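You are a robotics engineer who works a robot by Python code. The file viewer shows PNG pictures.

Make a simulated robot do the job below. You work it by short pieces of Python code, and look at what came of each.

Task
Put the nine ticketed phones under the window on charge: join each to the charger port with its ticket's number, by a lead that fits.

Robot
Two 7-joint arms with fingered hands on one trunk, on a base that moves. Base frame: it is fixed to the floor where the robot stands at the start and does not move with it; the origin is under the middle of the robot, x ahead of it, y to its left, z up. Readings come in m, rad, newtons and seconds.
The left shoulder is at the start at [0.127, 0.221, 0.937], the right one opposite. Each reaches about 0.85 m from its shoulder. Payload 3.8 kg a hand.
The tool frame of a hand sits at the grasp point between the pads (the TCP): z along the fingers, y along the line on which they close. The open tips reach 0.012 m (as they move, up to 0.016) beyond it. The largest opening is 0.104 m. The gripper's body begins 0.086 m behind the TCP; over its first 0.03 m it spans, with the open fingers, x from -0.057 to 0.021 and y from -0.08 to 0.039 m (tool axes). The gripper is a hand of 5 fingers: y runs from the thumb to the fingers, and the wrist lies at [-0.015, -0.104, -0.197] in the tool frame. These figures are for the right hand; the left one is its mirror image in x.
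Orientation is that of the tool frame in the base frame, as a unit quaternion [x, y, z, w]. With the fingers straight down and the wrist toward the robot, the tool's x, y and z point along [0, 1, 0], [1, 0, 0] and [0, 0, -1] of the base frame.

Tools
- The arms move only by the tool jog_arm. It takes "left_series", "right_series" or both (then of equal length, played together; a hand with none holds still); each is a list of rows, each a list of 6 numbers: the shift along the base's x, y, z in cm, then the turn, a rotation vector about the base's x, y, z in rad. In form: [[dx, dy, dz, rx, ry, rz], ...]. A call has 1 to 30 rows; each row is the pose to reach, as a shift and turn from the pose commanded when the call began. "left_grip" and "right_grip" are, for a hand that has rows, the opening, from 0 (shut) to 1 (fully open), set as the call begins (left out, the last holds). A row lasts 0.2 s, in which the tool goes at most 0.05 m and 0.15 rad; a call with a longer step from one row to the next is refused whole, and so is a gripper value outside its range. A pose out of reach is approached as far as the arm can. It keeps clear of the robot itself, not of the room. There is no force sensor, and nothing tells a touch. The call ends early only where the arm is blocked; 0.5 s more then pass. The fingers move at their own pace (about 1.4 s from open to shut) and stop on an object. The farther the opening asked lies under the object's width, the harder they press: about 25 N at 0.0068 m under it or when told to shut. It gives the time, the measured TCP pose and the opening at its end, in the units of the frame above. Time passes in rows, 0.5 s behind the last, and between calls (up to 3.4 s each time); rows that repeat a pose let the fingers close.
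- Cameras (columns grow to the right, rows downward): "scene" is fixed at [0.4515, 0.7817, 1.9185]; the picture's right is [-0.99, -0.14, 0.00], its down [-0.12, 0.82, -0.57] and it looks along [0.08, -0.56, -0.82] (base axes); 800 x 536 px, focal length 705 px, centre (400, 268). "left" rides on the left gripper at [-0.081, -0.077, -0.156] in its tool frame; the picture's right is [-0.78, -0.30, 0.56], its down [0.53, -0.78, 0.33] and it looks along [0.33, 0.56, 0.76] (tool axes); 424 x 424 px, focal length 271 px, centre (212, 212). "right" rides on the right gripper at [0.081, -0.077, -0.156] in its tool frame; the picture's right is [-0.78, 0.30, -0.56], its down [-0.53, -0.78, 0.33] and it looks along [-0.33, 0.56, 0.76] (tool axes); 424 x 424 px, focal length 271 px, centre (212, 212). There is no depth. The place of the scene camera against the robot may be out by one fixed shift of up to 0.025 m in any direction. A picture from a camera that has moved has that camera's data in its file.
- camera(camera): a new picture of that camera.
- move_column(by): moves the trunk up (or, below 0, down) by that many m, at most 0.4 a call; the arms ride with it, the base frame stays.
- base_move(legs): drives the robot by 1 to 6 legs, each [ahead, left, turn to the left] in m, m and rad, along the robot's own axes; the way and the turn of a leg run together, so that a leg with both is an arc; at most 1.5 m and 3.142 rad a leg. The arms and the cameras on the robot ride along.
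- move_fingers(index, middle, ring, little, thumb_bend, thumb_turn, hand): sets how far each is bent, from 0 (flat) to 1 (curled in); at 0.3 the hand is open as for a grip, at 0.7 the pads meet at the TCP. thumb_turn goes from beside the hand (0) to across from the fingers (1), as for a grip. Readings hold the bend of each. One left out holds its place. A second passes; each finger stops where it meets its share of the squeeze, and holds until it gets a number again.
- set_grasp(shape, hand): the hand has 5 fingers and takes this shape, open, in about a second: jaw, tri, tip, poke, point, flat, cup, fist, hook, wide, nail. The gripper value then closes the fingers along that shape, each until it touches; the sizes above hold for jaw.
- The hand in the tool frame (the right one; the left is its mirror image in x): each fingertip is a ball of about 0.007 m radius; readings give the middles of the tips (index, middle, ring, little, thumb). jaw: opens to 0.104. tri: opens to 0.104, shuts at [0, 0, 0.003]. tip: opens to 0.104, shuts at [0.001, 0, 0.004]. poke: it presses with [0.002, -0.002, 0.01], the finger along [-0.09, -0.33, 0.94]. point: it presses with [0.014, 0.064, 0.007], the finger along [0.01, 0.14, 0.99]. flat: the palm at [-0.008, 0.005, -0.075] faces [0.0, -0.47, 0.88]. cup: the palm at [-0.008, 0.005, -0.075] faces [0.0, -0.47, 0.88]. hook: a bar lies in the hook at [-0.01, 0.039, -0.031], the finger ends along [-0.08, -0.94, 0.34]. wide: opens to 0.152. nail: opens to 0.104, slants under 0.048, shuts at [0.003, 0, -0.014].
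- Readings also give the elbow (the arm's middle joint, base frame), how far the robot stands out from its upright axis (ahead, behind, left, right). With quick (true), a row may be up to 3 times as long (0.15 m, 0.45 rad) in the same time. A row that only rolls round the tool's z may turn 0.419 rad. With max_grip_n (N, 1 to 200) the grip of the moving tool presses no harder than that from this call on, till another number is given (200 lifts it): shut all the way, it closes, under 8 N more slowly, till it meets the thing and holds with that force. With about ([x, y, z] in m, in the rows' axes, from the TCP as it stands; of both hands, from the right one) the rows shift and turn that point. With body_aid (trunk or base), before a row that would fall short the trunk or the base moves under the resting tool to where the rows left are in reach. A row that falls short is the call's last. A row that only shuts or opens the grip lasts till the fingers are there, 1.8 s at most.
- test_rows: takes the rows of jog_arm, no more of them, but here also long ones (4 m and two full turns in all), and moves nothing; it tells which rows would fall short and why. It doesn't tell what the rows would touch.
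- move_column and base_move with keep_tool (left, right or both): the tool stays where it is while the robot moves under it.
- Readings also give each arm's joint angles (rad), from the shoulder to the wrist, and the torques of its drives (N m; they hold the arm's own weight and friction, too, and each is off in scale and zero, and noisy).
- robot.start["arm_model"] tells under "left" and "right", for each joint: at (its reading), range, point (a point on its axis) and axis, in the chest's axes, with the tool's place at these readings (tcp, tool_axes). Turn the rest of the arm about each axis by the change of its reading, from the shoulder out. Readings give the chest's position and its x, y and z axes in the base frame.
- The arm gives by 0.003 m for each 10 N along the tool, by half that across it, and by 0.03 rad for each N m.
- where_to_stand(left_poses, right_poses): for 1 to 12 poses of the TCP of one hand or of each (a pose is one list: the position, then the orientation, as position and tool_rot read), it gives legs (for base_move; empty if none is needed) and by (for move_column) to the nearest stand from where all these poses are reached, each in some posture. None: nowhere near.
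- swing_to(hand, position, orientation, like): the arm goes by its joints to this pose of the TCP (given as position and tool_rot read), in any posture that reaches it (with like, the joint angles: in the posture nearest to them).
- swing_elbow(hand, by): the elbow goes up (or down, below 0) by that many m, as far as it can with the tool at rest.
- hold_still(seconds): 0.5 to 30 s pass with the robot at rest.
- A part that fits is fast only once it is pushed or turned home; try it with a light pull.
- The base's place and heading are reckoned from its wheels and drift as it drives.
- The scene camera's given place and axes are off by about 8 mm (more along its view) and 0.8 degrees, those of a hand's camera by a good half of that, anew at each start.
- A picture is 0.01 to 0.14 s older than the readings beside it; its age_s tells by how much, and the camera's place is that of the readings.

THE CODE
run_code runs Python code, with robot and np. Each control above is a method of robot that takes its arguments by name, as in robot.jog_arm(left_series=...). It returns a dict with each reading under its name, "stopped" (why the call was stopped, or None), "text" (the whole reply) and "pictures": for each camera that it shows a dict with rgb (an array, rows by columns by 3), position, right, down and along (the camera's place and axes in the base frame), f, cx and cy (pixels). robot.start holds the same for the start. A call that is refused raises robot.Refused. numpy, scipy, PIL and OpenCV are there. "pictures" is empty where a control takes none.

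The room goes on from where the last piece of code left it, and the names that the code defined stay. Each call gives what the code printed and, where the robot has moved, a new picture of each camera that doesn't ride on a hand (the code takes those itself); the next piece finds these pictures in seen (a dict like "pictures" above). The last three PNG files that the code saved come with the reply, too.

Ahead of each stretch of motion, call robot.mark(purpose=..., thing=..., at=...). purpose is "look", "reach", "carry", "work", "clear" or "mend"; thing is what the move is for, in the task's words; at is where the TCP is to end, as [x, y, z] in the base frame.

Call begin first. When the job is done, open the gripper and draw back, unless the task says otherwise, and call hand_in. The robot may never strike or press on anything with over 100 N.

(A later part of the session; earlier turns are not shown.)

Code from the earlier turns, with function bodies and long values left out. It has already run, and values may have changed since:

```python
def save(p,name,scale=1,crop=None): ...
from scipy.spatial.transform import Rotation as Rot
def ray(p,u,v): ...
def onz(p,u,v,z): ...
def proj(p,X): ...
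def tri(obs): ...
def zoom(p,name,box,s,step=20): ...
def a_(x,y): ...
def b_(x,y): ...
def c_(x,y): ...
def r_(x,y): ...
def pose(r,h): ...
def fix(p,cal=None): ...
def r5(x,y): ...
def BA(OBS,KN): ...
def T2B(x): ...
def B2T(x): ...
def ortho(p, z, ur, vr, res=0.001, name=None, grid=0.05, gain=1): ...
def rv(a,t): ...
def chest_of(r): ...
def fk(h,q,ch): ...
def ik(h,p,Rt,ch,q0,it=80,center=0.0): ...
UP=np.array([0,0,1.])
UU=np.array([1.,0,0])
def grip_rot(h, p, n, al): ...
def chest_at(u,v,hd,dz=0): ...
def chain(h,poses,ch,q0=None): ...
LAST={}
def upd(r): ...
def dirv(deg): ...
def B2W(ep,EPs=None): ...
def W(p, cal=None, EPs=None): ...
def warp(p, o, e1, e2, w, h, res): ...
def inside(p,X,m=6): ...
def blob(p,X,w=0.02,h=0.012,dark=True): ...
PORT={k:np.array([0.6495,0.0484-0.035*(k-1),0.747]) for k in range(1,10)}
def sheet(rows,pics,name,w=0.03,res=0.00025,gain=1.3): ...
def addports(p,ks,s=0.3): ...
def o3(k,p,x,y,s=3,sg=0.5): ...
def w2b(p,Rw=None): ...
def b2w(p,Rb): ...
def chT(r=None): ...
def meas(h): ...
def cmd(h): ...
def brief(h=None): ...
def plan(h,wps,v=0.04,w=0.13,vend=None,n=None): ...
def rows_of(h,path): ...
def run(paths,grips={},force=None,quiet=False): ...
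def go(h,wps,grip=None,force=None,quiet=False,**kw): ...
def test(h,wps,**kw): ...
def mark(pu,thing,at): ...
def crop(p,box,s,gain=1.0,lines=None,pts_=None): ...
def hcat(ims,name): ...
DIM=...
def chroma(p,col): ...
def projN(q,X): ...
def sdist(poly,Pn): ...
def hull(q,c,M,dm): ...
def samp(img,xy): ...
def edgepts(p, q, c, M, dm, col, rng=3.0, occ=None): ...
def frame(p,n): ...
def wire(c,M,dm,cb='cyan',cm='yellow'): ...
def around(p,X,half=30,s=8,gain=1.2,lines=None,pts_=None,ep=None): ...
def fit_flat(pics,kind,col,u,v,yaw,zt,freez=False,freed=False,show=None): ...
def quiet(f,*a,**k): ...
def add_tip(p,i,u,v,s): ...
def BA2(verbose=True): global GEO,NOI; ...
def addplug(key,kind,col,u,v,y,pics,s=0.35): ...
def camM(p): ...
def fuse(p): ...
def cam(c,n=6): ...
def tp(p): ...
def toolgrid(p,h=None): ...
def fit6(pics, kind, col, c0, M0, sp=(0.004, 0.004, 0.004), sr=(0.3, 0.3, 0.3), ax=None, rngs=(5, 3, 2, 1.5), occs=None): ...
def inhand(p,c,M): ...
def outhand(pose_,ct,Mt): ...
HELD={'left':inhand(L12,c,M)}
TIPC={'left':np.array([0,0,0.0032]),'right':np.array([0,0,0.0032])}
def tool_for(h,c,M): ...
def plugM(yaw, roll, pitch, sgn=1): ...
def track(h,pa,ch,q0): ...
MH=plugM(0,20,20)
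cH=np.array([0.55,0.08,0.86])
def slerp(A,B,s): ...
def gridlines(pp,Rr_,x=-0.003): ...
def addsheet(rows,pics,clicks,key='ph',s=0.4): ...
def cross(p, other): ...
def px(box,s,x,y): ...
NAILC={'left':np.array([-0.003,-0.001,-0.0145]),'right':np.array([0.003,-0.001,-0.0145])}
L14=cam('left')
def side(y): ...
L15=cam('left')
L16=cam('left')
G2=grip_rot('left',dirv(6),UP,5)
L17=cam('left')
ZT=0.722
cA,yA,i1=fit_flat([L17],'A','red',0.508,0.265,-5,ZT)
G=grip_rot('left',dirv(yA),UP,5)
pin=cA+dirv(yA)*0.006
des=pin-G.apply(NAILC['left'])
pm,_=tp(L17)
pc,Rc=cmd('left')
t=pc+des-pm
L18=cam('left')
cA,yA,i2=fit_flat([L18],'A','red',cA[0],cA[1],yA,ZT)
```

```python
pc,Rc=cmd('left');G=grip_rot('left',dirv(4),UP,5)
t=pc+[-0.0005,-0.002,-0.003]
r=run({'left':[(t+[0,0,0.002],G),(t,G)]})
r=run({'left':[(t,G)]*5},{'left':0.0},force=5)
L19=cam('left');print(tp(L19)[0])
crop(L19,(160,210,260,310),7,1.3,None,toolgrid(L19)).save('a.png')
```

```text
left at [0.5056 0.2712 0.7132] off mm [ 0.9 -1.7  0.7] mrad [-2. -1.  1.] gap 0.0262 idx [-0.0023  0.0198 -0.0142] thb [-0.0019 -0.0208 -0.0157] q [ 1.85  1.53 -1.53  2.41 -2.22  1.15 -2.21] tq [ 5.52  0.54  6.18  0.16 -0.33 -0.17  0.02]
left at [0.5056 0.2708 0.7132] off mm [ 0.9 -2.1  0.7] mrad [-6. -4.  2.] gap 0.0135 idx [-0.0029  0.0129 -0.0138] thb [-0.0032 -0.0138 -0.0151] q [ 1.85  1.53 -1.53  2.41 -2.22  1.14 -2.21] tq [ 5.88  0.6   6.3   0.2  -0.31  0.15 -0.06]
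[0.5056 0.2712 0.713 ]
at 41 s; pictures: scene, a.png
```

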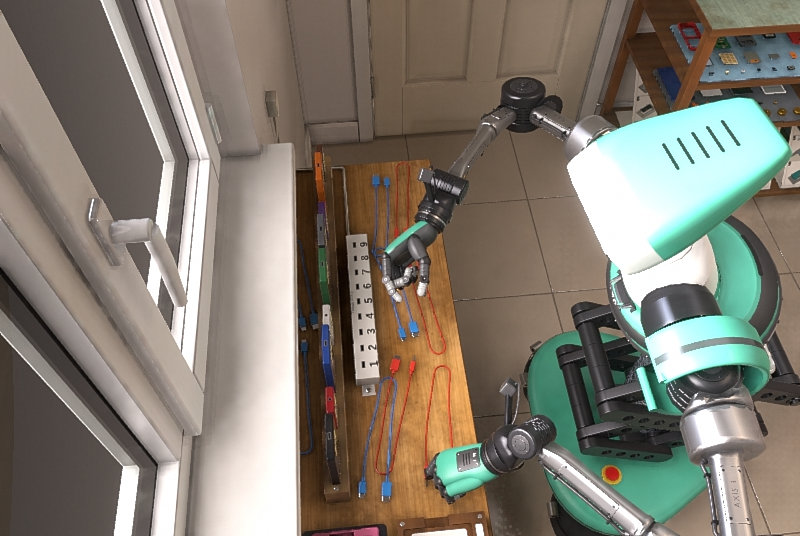

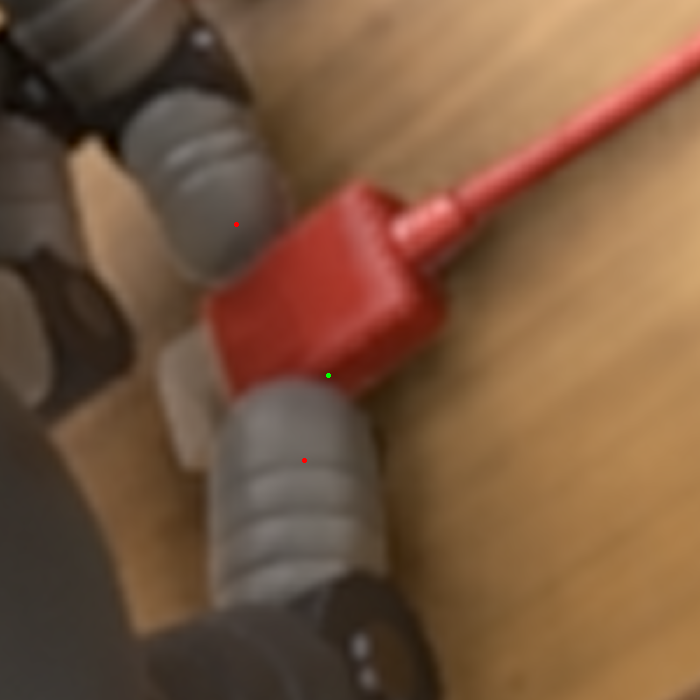

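```python
mark('carry','first red lead, charger plug to the right hand',[0.55,0.08,0.85])
r=go('left',[(t+[0,0,0.035],G)],v=0.008)
L20=cam('left')
a=np.radians(5);Mt=frame([np.cos(a),0,np.sin(a)],[np.sin(a),0,-np.cos(a)]);ct=np.array([-0.009,-0.0005,-0.012])
c,M,E,x=fit6([L20],'A','red',*outhand(tp(L20),ct,Mt),sp=(.004,.0007,.004),sr=(.15,.2,.1));print(x,*inhand(L20,c,M))
around(L20,c,45,8,1.3,wire(c,M,DIM['A']),toolgrid(L20),E[0]).save('a.png')
```

```text
left at [0.5048 0.2712 0.7457] off mm [ 0.1 -1.7 -1.8] mrad [-5. -1.  5.] gap 0.0122 idx [-0.0048  0.0126 -0.014 ] thb [-0.0029 -0.0139 -0.0152] q [ 1.9   1.53 -1.45  2.41 -2.1   1.22 -2.25] tq [ 7.21  0.82  8.08 -0.69 -0.63 -0.47 -0.06]
[ 0.0007 -0.0004 -0.0008  0.1101  0.022   0.0165] [-0.0084 -0.0001 -0.0112] [[ 0.994  -0.0056  0.1094]
 [-0.0176 -0.9938  0.1097]
 [ 0.1081 -0.111  -0.9879]]
at 43 s; pictures: scene, a.png
```

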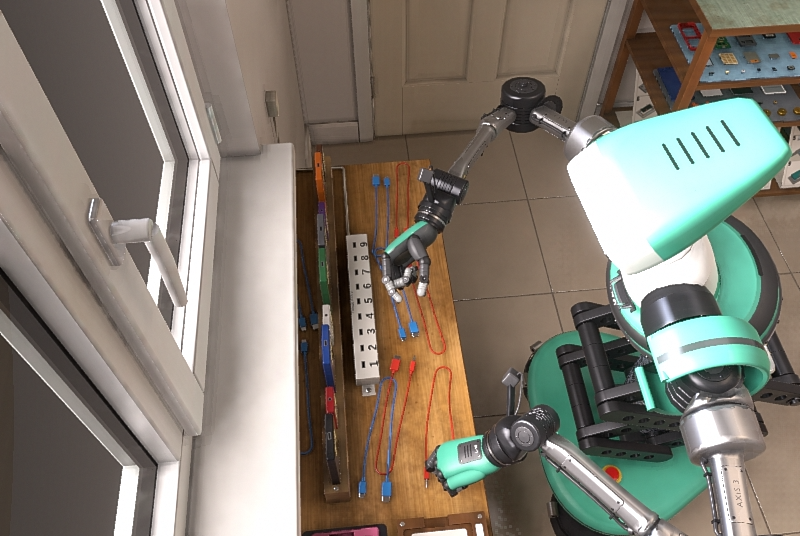

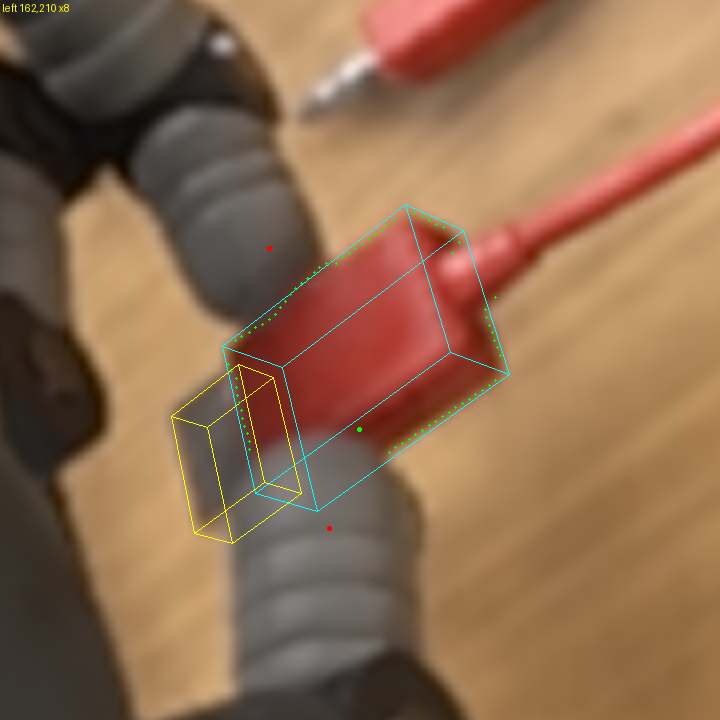

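```python
HELD['left']=inhand(L20,c,M)
pG,RG=tool_for('left',cH,MH);p0,R0=cmd('left')
r=go('left',[((0.525,0.21,0.825),slerp(R0,RG,0.35)),(pG,RG)],v=0.03,w=0.1)
L21=cam('left');R21=cam('right');S21=cam('scene')
hcat([crop(L21,(110,130,360,380),3,1.3),crop(R21,(60,130,310,380),3,1.3)],'a.png')
```

```text
left at [0.5468 0.0735 0.8479] off mm [-0.3 -0.3  0.1] mrad [-0.  8. -0.] gap 0.0123 idx [-0.0048  0.0126 -0.014 ] thb [-0.0029 -0.0139 -0.0152] q [ 1.83  1.28 -1.36  2.23 -1.65  0.65 -1.52] tq [10.03  1.5   8.52  0.03 -0.22 -1.   -0.08]
at 47 s; pictures: scene, a.png
```

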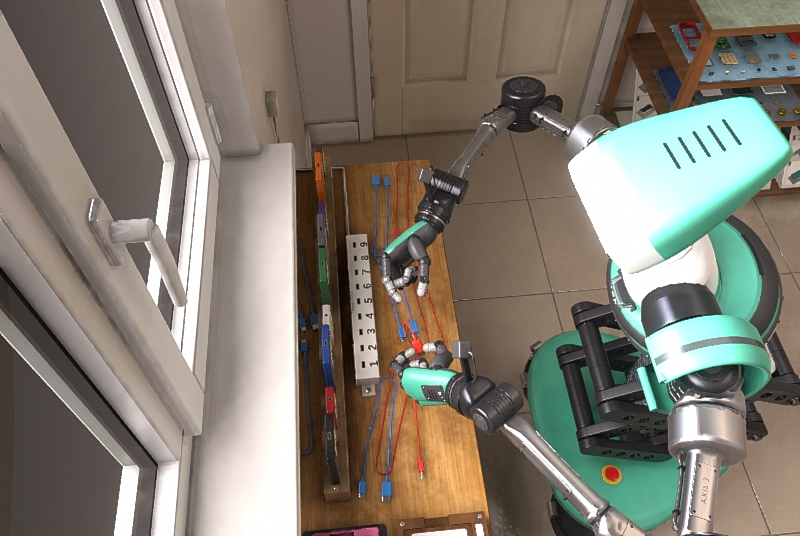

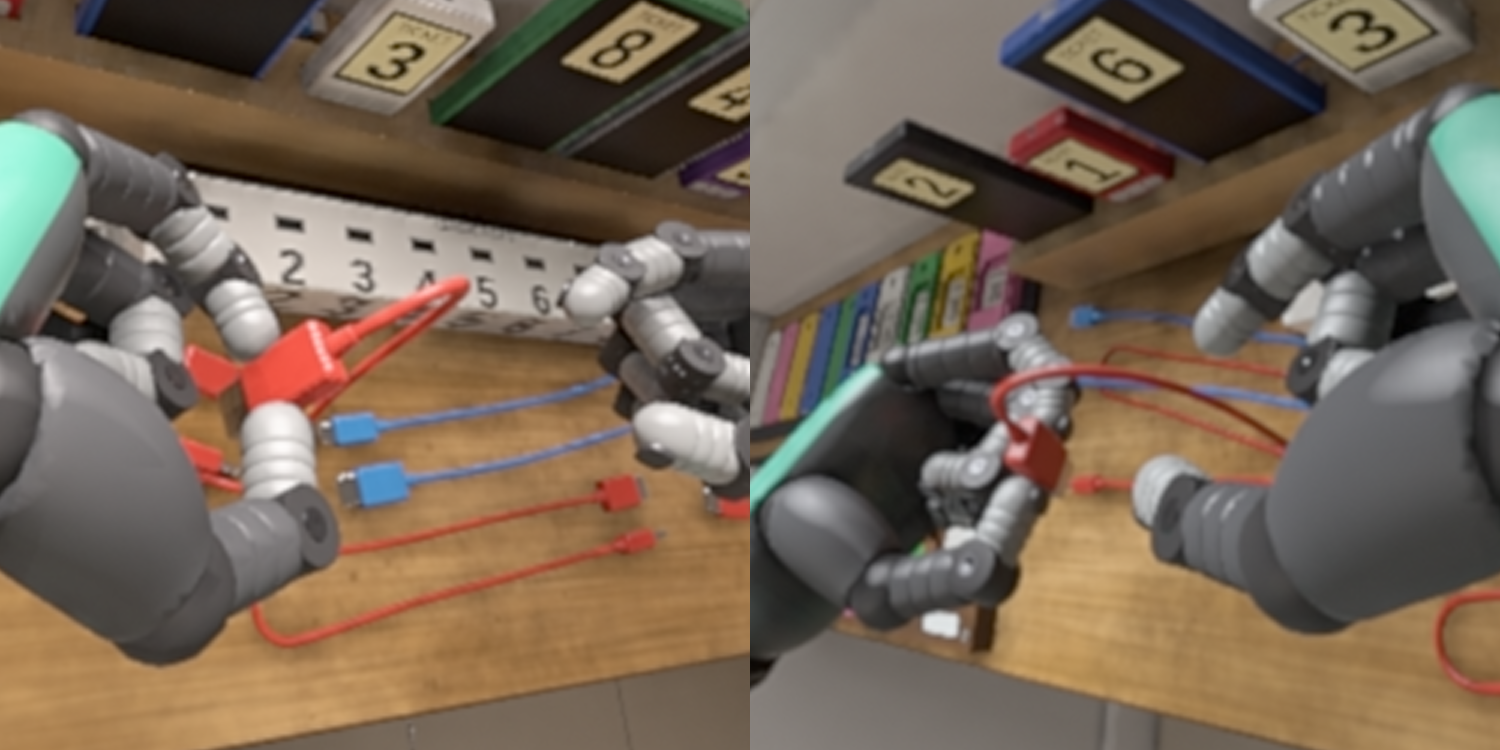

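```python
c0,M0=outhand(tp(L21),*HELD['left'])
c,M,E,x=fit6([L21,R21],'A','red',c0,M0,sp=(.004,.003,.004),sr=(.15,.3,.15));print(x,*inhand(L21,c,M));print(c,M)
hcat([around(p,c,35,8,1.3,wire(c,M,DIM['A']),None,e) for p,e in zip([L21,R21],E)]+[around(S21,c,35,8,1.2,wire(c,M,DIM['A']))],'a.png')
# cord: intersect the right picture's strand with the left picture's strand
Lc=np.array([px((110,130),3,*q) for q in[(345,338),(400,308),(440,290),(465,285),(440,310),(400,342),(350,385),(312,415)]])
Rc_=np.array([px((60,130),3,x-750,y) for x,y in[(1003,410),(1003,390),(1030,375),(1080,369),(1130,374),(1180,390),(1230,416),(1283,447)]])
Ld=np.concatenate([np.linspace(a,b,20) for a,b in zip(Lc,Lc[1:])]);qL,qR=W(L21),W(R21)
for u,v in Rc_:
    best=sorted([(np.abs(np.array(e)).sum(),X) for X,e in (tri([(qL,*l),(qR,u,v)]) for l in Ld)],key=lambda t:t[0])[0];print(round(best[0],1),best[1],M.T@(best[1]-c))
```

```text
[-0.0015 -0.0003  0.      0.0049  0.0757 -0.0547] [-0.0099  0.0001 -0.0113] [[ 0.9817  0.0492  0.1841]
 [ 0.0283 -0.993   0.1149]
 [ 0.1885 -0.1076 -0.9762]]
[0.5507 0.0789 0.8616] [[-0.283  -0.9537  0.1017]
 [ 0.2701  0.0225  0.9626]
 [-0.9203  0.2998  0.2513]]
0.0 [0.558  0.0575 0.8868] [-0.031   0.0001 -0.0136]
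0.1 [0.5625 0.0529 0.8902] [-0.0367 -0.0032 -0.0167]
0.3 [0.5667 0.0464 0.8861] [-0.0358 -0.0086 -0.0235]
0.0 [0.5706 0.0421 0.8727] [-0.0257 -0.0165 -0.0306]
0.0 [0.5723 0.0405 0.8559] [-0.0112 -0.0231 -0.0363]
0.2 [0.5715 0.0423 0.8341] [ 0.0096 -0.0289 -0.04  ]
0.2 [0.5642 0.0313 0.8222] [ 0.0197 -0.0258 -0.0543]
0.0 [0.5584 0.0326 0.7957] [ 0.046  -0.0281 -0.0604]
at 47 s; pictures: a.png
```

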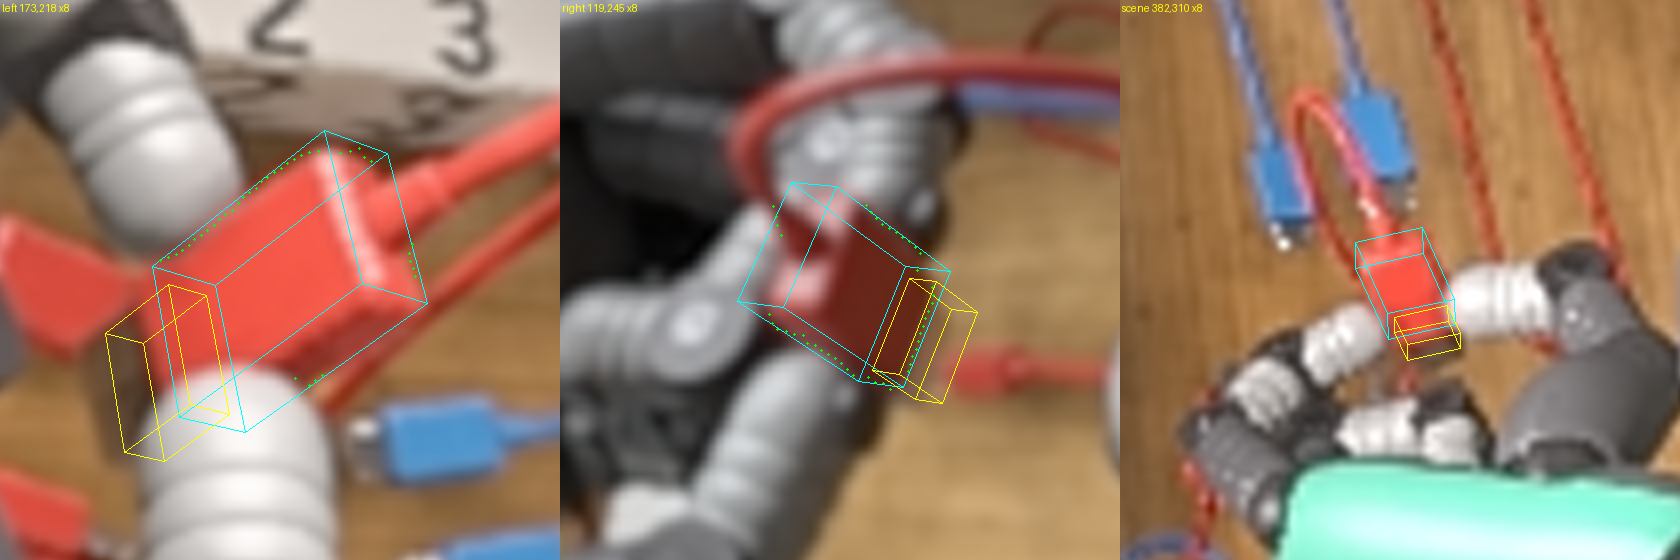

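```python
cP,MP=c,M;HELD['left']=inhand(L21,c,M)
RR=grip_rot('right',MP[:,0],-MP[:,2],30)
pinR=cP-0.0075*MP[:,0];tR=pinR-RR.apply(TIPC['right'])
mark('reach','first red lead, charger plug held by the left hand',tR)
r=go('right',[(tR+RR.apply([0,0.008,-0.055]),RR),(tR+RR.apply([0,0.007,-0.018]),RR)],grip=0.43,v=0.02)
L22=cam('left');R22=cam('right');S22=cam('scene')
c0,M0=outhand(tp(L22),*HELD['left'])
hcat([around(p,c0,55,6,1.3,wire(c0,M0,DIM['A']),toolgrid(p)) for p in[L22,R22]],'a.png')
```

```text
right at [0.5612 0.0582 0.8721] off mm [0.6 2.  0.5] mrad [1. 3. 1.] gap 0.0434 idx [0.     0.029  0.0042] thb [ 0.0001 -0.0298  0.0036] q [ 1.57  0.85 -1.13  2.13 -2.1   0.66 -1.09] tq [10.99 -0.61  7.92  2.47 -0.22 -0.77  0.01]
at 48 s; pictures: scene, a.png
```

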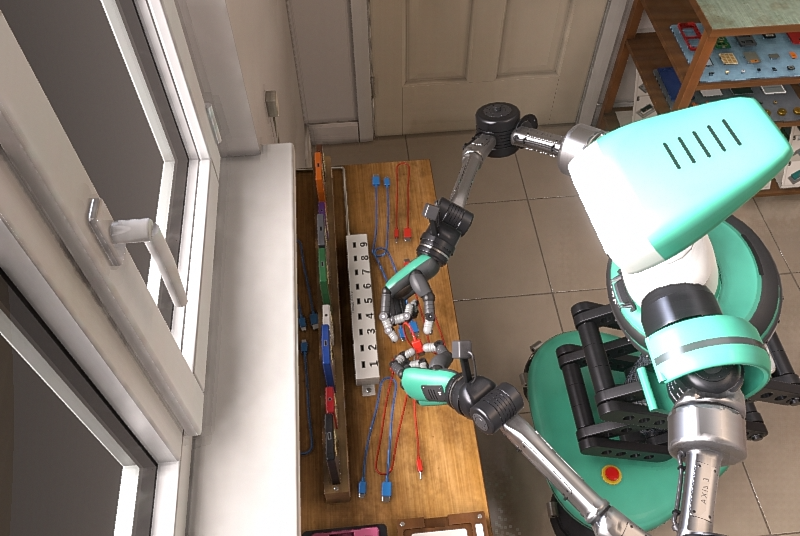

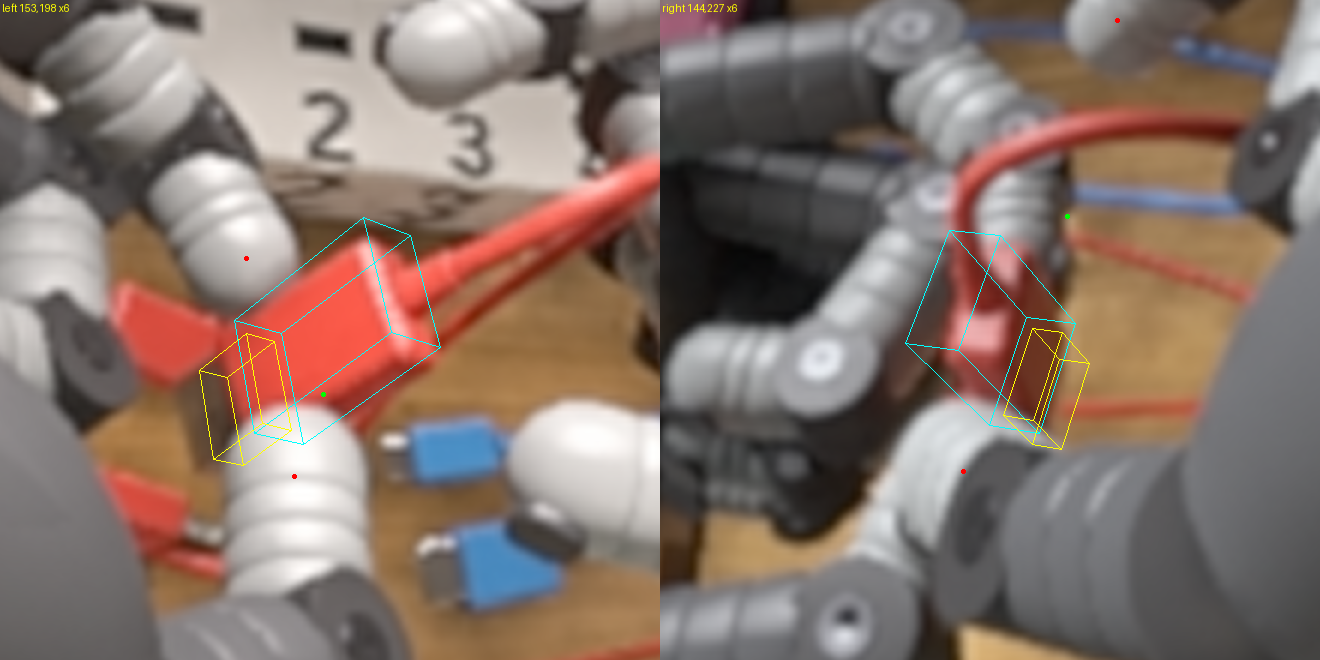

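```python
def pivot(h,ct,Mt,deg,about):
    Q=Rot.from_euler('y',deg,degrees=True).as_matrix();return about+Q@(ct-about),Q@Mt
best=None
ct,Mt=pivot('left',*HELD['left'],22,np.array([-0.0037,0,-0.0112]))
c,M,E,x=fit6([L22,R22],'A','red',*outhand(tp(L22),ct,Mt),sp=(.004,.003,.004),sr=(.15,.4,.15));print(x,*inhand(L22,c,M));print(*inhand(R22,c,M))
hcat([around(p,c,35,8,1.3,wire(c,M,DIM['A']),None,e) for p,e in zip([L22,R22],E)]+[around(S22,c,35,8,1.2,wire(c,M,DIM['A']))],'a.png')
```

```text
[ 0.0024  0.0006  0.0008 -0.1365  0.2088  0.0383] [-0.0073 -0.0002 -0.0103] [[ 0.9997 -0.0203  0.0119]
 [-0.02   -0.9996 -0.0209]
 [ 0.0123  0.0206 -0.9997]]
[-0.0101 -0.0078  0.0235] [[-0.7665 -0.0318  0.6414]
 [-0.0653 -0.9897 -0.1272]
 [ 0.6389 -0.1394  0.7566]]
at 48 s; pictures: a.png
```

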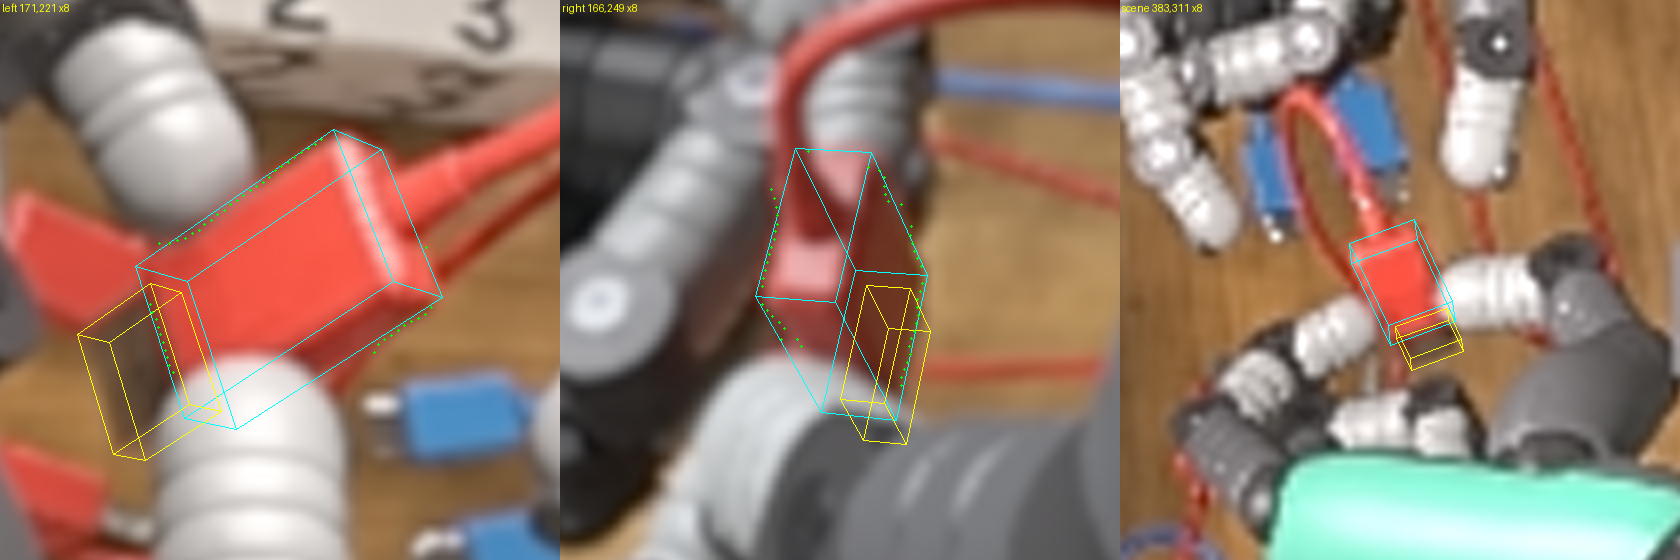

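```python
cP,MP=c,M;HELD['left']=inhand(L22,c,M)
def flat_rot(h,p,y,beta):
    # pinch along y; lean beta toward the camera side
    p=np.array(p,float);y=np.array(y,float);x=np.cross(y,p);b=np.radians(beta)*(1 if h=='right' else -1)
    z=p*np.cos(b)-x*np.sin(b);return Rot.from_matrix(np.array([np.cross(y,z),y,z]).T)
ch=chT();print(MP)
for beta in(0,20,40,60):
    Rf_=flat_rot('right',MP[:,0],MP[:,2],beta)
    pa=plan('right',[(cP-Rf_.apply([0,0,0.06]),Rf_),(cP,Rf_)]);b=track('right',pa,ch,LAST['right_joint angles'])
    print(beta,np.degrees((Rf_*cmd('right')[1].inv()).magnitude()).round(),*b)
    chain('right',[('port1',PORT[1]+[0,0,0.02],flat_rot('right',-UP,UU,beta))],ch,b[0])
```

```text
[[-0.3252 -0.9452  0.0275]
 [ 0.4318 -0.1225  0.8936]
 [-0.8413  0.3025  0.448 ]]
0 105.0 [ 1.4162  0.0443 -0.4414  1.3267 -1.5559  1.6268 -3.002 ] 0.1766 0.0 0.5 [ 0.3834 -0.2206  0.8027]
  port1      err 0.0000 margin 0.67 [ 2.15  0.27 -1.68  1.53 -2.04  1.33 -1.8 ] elbow [ 0.41 -0.27  0.98]
20 113.0 [ 1.422   0.3149 -0.6613  1.6762 -1.573   1.2766 -3.002 ] 0.1695 0.0 0.52 [ 0.3743 -0.2931  0.8061]
  port1      err 0.0000 margin 0.42 [ 2.24  0.02 -1.82  1.32 -1.98  1.51 -1.94] elbow [ 0.41 -0.2   1.01]
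40 122.0 [ 1.8921  0.7233 -1.3264  1.9822 -1.5875  0.6046 -3.002 ] 0.1175 0.0 0.55 [ 0.3601 -0.3916  0.9221]
  port1      err 0.0000 margin 0.17 [ 2.22 -0.23 -1.92  1.05 -2.02  1.68 -2.14] elbow [ 0.4  -0.13  0.99]
60 133.0 [ 2.0942  0.7715 -1.6192  2.2038 -2.5228  0.5107 -2.6913] 0.0 0.17 0.51 [ 0.3514 -0.4023  0.9614]
  port1      err 0.0345 margin 0.00 [ 2.05 -0.4  -1.95  0.72 -2.29  1.83 -2.43] elbow [ 0.38 -0.08  0.94]
at 48 s; pictures: none, as the robot has not moved
```

```python
G=grip_rot('left',dirv(0),UP,2)
t=np.array([0.51,0.215,0.7128]);p0,R0=cmd('left');pr0,Rr0=cmd('right')
mark('mend','first red lead, charger plug',t)
pa=plan('left',[((0.52,0.17,0.80),slerp(R0,G,0.65)),(t+[0,0,0.02],G),(t,G)],v=0.035,w=0.12,vend=0.006)
pb=plan('right',[(pr0+Rr0.apply([0,0,-0.075]),Rr0)],v=0.025)
r=run({'left':pa,'right':pb})
L23=cam('left');print(tp(L23)[0])
c,M,E,x=fit6([L23],'A','red',*outhand(tp(L23),*HELD['left']),sp=(.004,.0007,.002),sr=(.1,.15,.1));print(x,*inhand(L23,c,M),c)
crop(L23,(150,150,350,330),4,1.3,wire(c,M,DIM['A']),toolgrid(L23)).save('a.png')
```

```text
left at [0.5123 0.2147 0.7137] off mm [ 2.3 -0.3  0.9] mrad [-4. -1.  1.] gap 0.0124 idx [-0.0031  0.0123 -0.0146] thb [-0.0016 -0.0135 -0.0151] q [ 1.82  1.33 -1.52  2.4  -2.28  1.27 -1.97] tq [ 7.19  0.62  6.27  0.38 -0.61  0.02  0.04]
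right at [ 0.5639 -0.0157  0.8928] off mm [-0.8  0.7  3. ] mrad [1. 3. 1.] gap 0.0434 idx [0.     0.029  0.0042] thb [ 0.0001 -0.0298  0.0036] q [ 1.57  1.08 -1.07  2.16 -1.74  0.6  -1.38] tq [ 9.88  0.6   7.87  1.89  0.   -0.97 -0.08]
[0.5122 0.2145 0.7132]
[-0.0011  0.0006  0.0017 -0.0276  0.0903 -0.0236] [-0.0084 -0.0009 -0.0121] [[ 0.9948  0.0017  0.1017]
 [ 0.0068 -0.9988 -0.0491]
 [ 0.1015  0.0495 -0.9936]] [0.5113 0.2057 0.725 ]
at 51 s; pictures: scene, a.png
```

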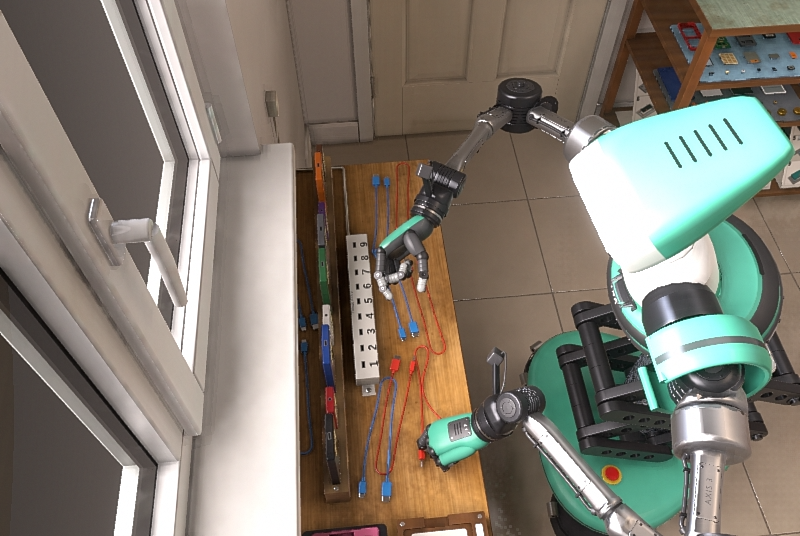

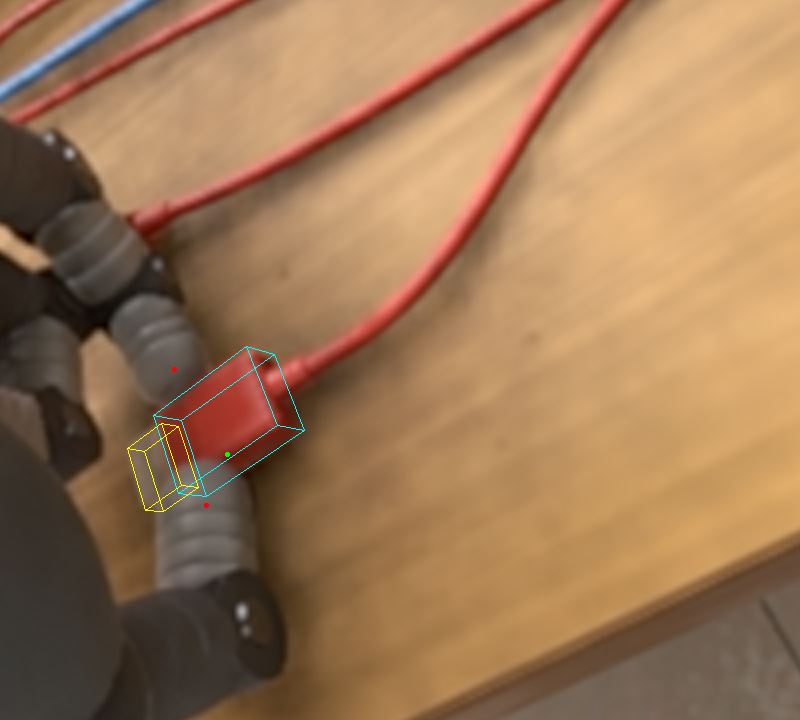

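```python
pc,Rc=cmd('left');t=pc+[0,0.0037,-0.0003]
r=run({'left':[(pc+[0,0,0.001],Rc),(pc+[0,0.001,0.0015],Rc),(t+[0,0,0.001],Rc),(t,Rc)]},{'left':0.21})
L24=cam('left');ZT=0.7205
cA,yA,i2=fit_flat([L24],'A','red',c[0],c[1],0,ZT);print(inhand(L24,cA,frame(dirv(yA),UP)),tp(L24)[0])
crop(L24,(160,210,260,310),7,1.3,wire(cA,frame(dirv(yA),UP),DIM['A']),toolgrid(L24)).save('a.png')
```

```text
left at [0.5101 0.2188 0.7128] off mm [0.1 0.1 0.3] mrad [-4. -1.  1.] gap 0.0211 idx [-0.0032  0.0166 -0.0139] thb [-0.0021 -0.0178 -0.0152] q [ 1.82  1.35 -1.51  2.4  -2.28  1.26 -1.98] tq [ 7.92  0.84  7.41 -0.27 -0.71 -0.06 -0.02]
A red c [0.5118 0.2154 0.7243] yaw 3.4 zt 0.7205 dims [0.023  0.015  0.0075] n [49] med 0.33
(array([-0.0027,  0.0012, -0.0113]), array([[ 0.9977,  0.0602,  0.0314],
       [ 0.0602, -0.9982,  0.0014],
       [ 0.0315,  0.0005, -0.9995]])) [0.5107 0.2184 0.7131]
at 56 s; pictures: scene, a.png
```

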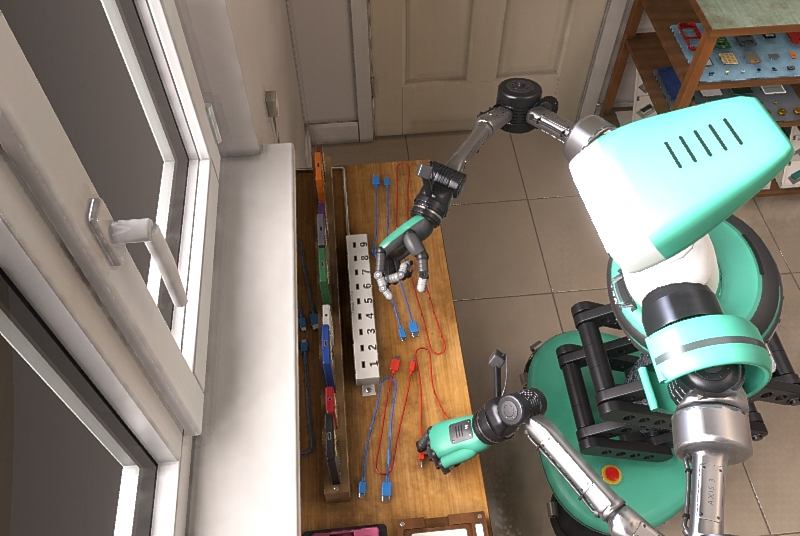

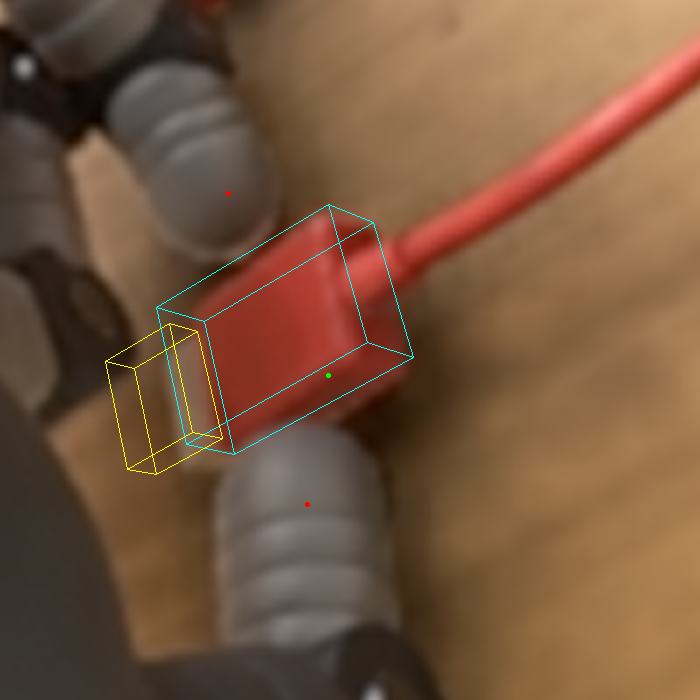

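```python
L24b=cam('left');S24=cam('scene')
M0=frame(dirv(0)*np.cos(0.2)-UP*np.sin(0.2),UP);c0=np.array([0.511,0.2125,ZT+0.006])
c,M,E,x=fit6([L24b],'A','red',c0,M0,sp=(.004,.003,.0015),sr=(.2,.3,.2));print(x,c,M,*inhand(L24b,c,M))
hcat([around(L24b,c,45,8,1.4,wire(c,M,DIM['A']),toolgrid(L24b),E[0]),crop(L24b,(180,60,424,304),3,1.2)],'a.png')
```

```text
[-0.0005  0.0011  0.0003 -0.0676  0.1226 -0.2098] [0.5099 0.2121 0.7269] [[ 0.2117 -0.9758 -0.0541]
 [ 0.9286  0.1836  0.3226]
 [-0.3049 -0.1185  0.945 ]] [-0.0059 -0.0008 -0.014 ] [[ 0.9185  0.18    0.3521]
 [ 0.2115 -0.976  -0.0527]
 [ 0.3342  0.1229 -0.9345]]
at 56 s; pictures: a.png
```

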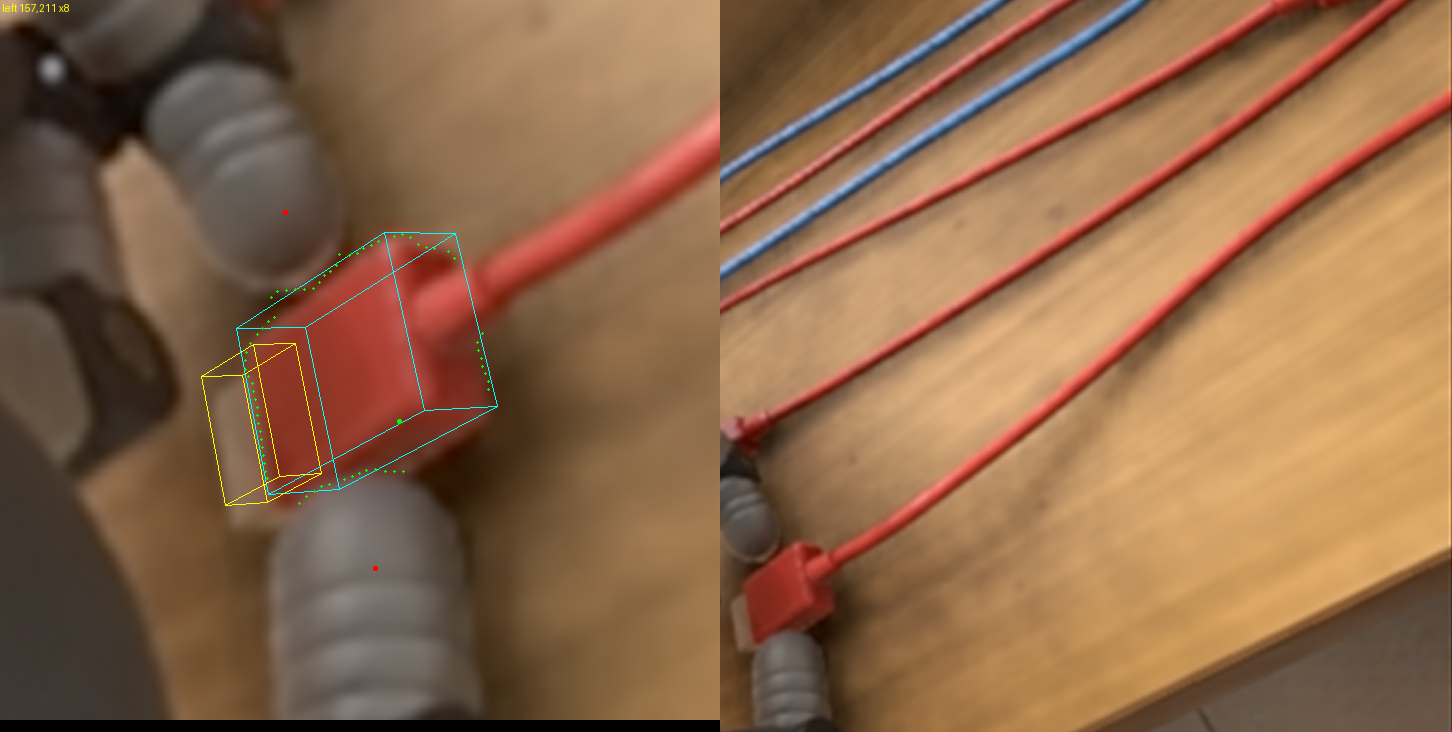

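```python
cP,MP=c,M
pc,Rc=cmd('left');hz=np.array([MP[0,0],MP[1,0],0]);hz/=np.linalg.norm(hz);yaw=np.degrees(np.arctan2(hz[0],hz[1]));print(yaw)
G=grip_rot('left',dirv(9),UP,15)
mark('reach','first red lead, charger plug',cP)
r=go('left',[(np.array([cP[0],cP[1]-0.003,0.75]),G)],v=0.015)
r=upd(robot.set_grasp(shape='tip',hand='left'))
r=go('left',[(np.array([cP[0],cP[1]-0.003,0.745]),G)],grip=0.26,n=5)
L25=cam('left');S25=cam('scene')
c,M,E,x=fit6([L24b,L25],'A','red',cP,MP,sp=(.004,.003,.003),sr=(.2,.3,.2));print(x,c,M,*inhand(L25,c,M))
hcat([around(p,c,40,8,1.4,wire(c,M,DIM['A']),toolgrid(p),e) for p,e in zip([L24b,L25],E)],'a.png')
```

```text
12.845456639921267
left at [0.5101 0.2098 0.7502] off mm [0.2 0.7 0.2] mrad [ 0.  4. -2.] gap 0.0233 idx [-0.0036  0.0196 -0.0145] thb [-0.0015 -0.0201 -0.0149] q [ 2.01  1.22 -1.56  2.43 -2.23  1.46 -2.14] tq [ 9.03  0.27  7.58 -0.62 -0.9  -0.16 -0.04]
left at [0.5104 0.2092 0.7439] off mm [ 0.5  0.1 -1.1] mrad [-3.  2. -2.] gap 0.0279 idx [0.0003 0.0212 0.004 ] thb [ 0.0009 -0.0215  0.0026] q [ 2.    1.22 -1.57  2.42 -2.25  1.45 -2.13] tq [ 8.65 -0.56  7.35 -0.99 -1.01 -0.16  0.03]
[-0.0003  0.0014  0.0001  0.0733 -0.0102  0.0534] [0.5084 0.2121 0.7269] [[ 0.1591 -0.9871  0.016 ]
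 [ 0.9408  0.1566  0.3005]
 [-0.2992 -0.0328  0.9536]] [-0.0014 -0.0021  0.0176] [[ 0.846  -0.0094  0.5331]
 [ 0.0096 -0.9994 -0.0328]
 [ 0.5331  0.0329 -0.8454]]
at 61 s; pictures: scene, a.png
```

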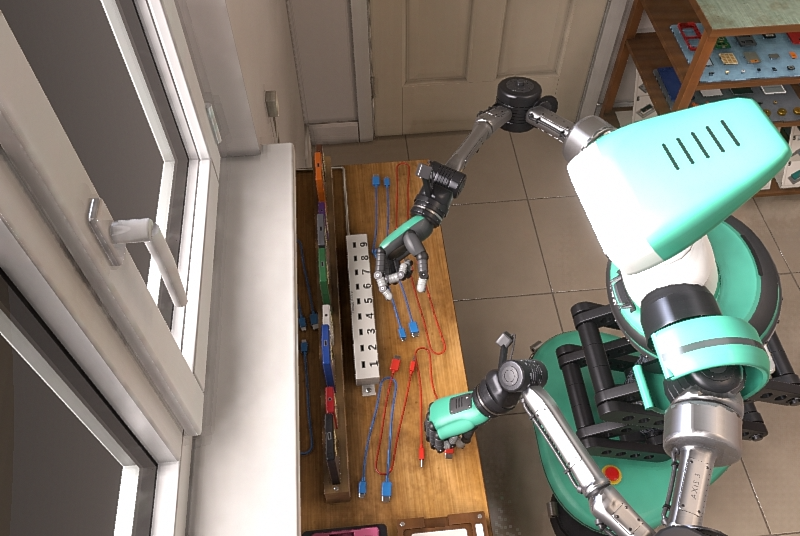

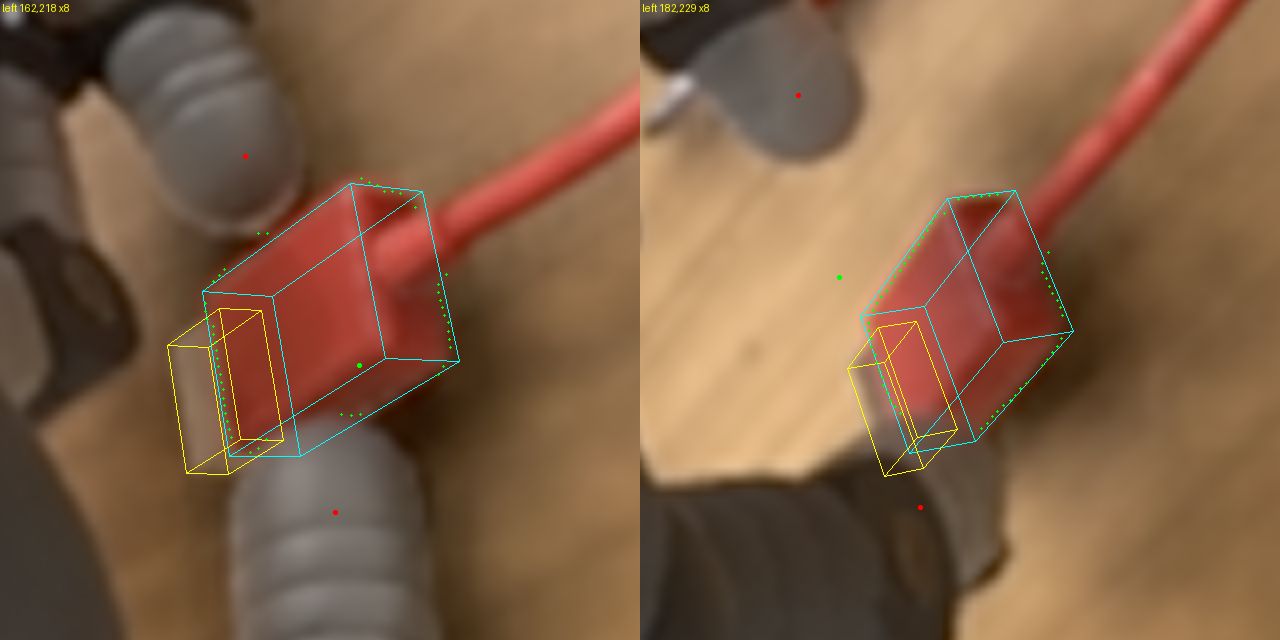

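```python
cP,MP=c,M
pin=cP-0.0015*MP[:,0];des=pin-G.apply(TIPC['left']);pm,_=tp(L25);pc,_=cmd('left');t=pc+des-pm;t[2]=0.7315;print(des,t)
r=go('left',[(t,G)],v=0.007)
r=run({'left':[(t,G)]*4},{'left':0.0},force=15)
L26=cam('left')
mark('carry','first red lead, charger plug to port 1',PORT[1]+[0,0,0.035])
r=go('left',[(t+[0,0,0.03],G)],v=0.01)
L27=cam('left');S27=cam('scene')
a=np.radians(32);Mt=frame([np.cos(a),0,np.sin(a)],[np.sin(a),0,-np.cos(a)]);ct=np.array([0.001,0,0.004])
c,M,E,x=fit6([L27],'A','red',*outhand(tp(L27),ct,Mt),sp=(.004,.0007,.004),sr=(.1,.3,.1));print(x,*inhand(L27,c,M))
hcat([around(L26,tp(L26)[0],40,7,1.3),around(L27,c,40,7,1.3,wire(c,M,DIM['A']),toolgrid(L27),E[0]),around(S27,c,25,11,1.2,wire(c,M,DIM['A']))],'a.png')
```

```text
[0.5081 0.2099 0.7305] [0.5079 0.2103 0.7315]
left at [0.5075 0.2109 0.7324] off mm [-0.4  0.6  0.9] mrad [-3.  2. -2.] gap 0.028 idx [0.0003 0.0212 0.004 ] thb [ 0.0009 -0.0215  0.0026] q [ 1.97  1.23 -1.59  2.43 -2.29  1.44 -2.12] tq [ 7.74  0.76  5.83 -0.09 -0.53  0.13  0.02]
left at [0.5076 0.2111 0.7326] off mm [-0.3  0.8  1.1] mrad [-3. -3.  0.] gap 0.0125 idx [-0.0011  0.0111  0.0045] thb [ 0.0002 -0.014   0.0018] q [ 1.97  1.23 -1.59  2.43 -2.3   1.43 -2.12] tq [ 7.69  0.33  6.08  0.02 -0.23 -0.01  0.01]
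left at [0.509  0.2076 0.7617] off mm [ 1.  -2.7  0.2] mrad [-1. -2.  1.] gap 0.0123 idx [-0.0011  0.0111  0.0045] thb [-0.0021 -0.0147  0.0032] q [ 2.02  1.22 -1.53  2.43 -2.2   1.48 -2.15] tq [ 9.22  0.42  7.81 -0.82 -0.89 -0.11  0.03]
[-0.0015 -0.     -0.0016  0.0397  0.0397  0.1102] [-0.0011  0.      0.0046] [[ 0.8224 -0.0704  0.5646]
 [-0.1107 -0.9931  0.0375]
 [ 0.558  -0.0933 -0.8245]]
at 65 s; pictures: scene, a.png
```

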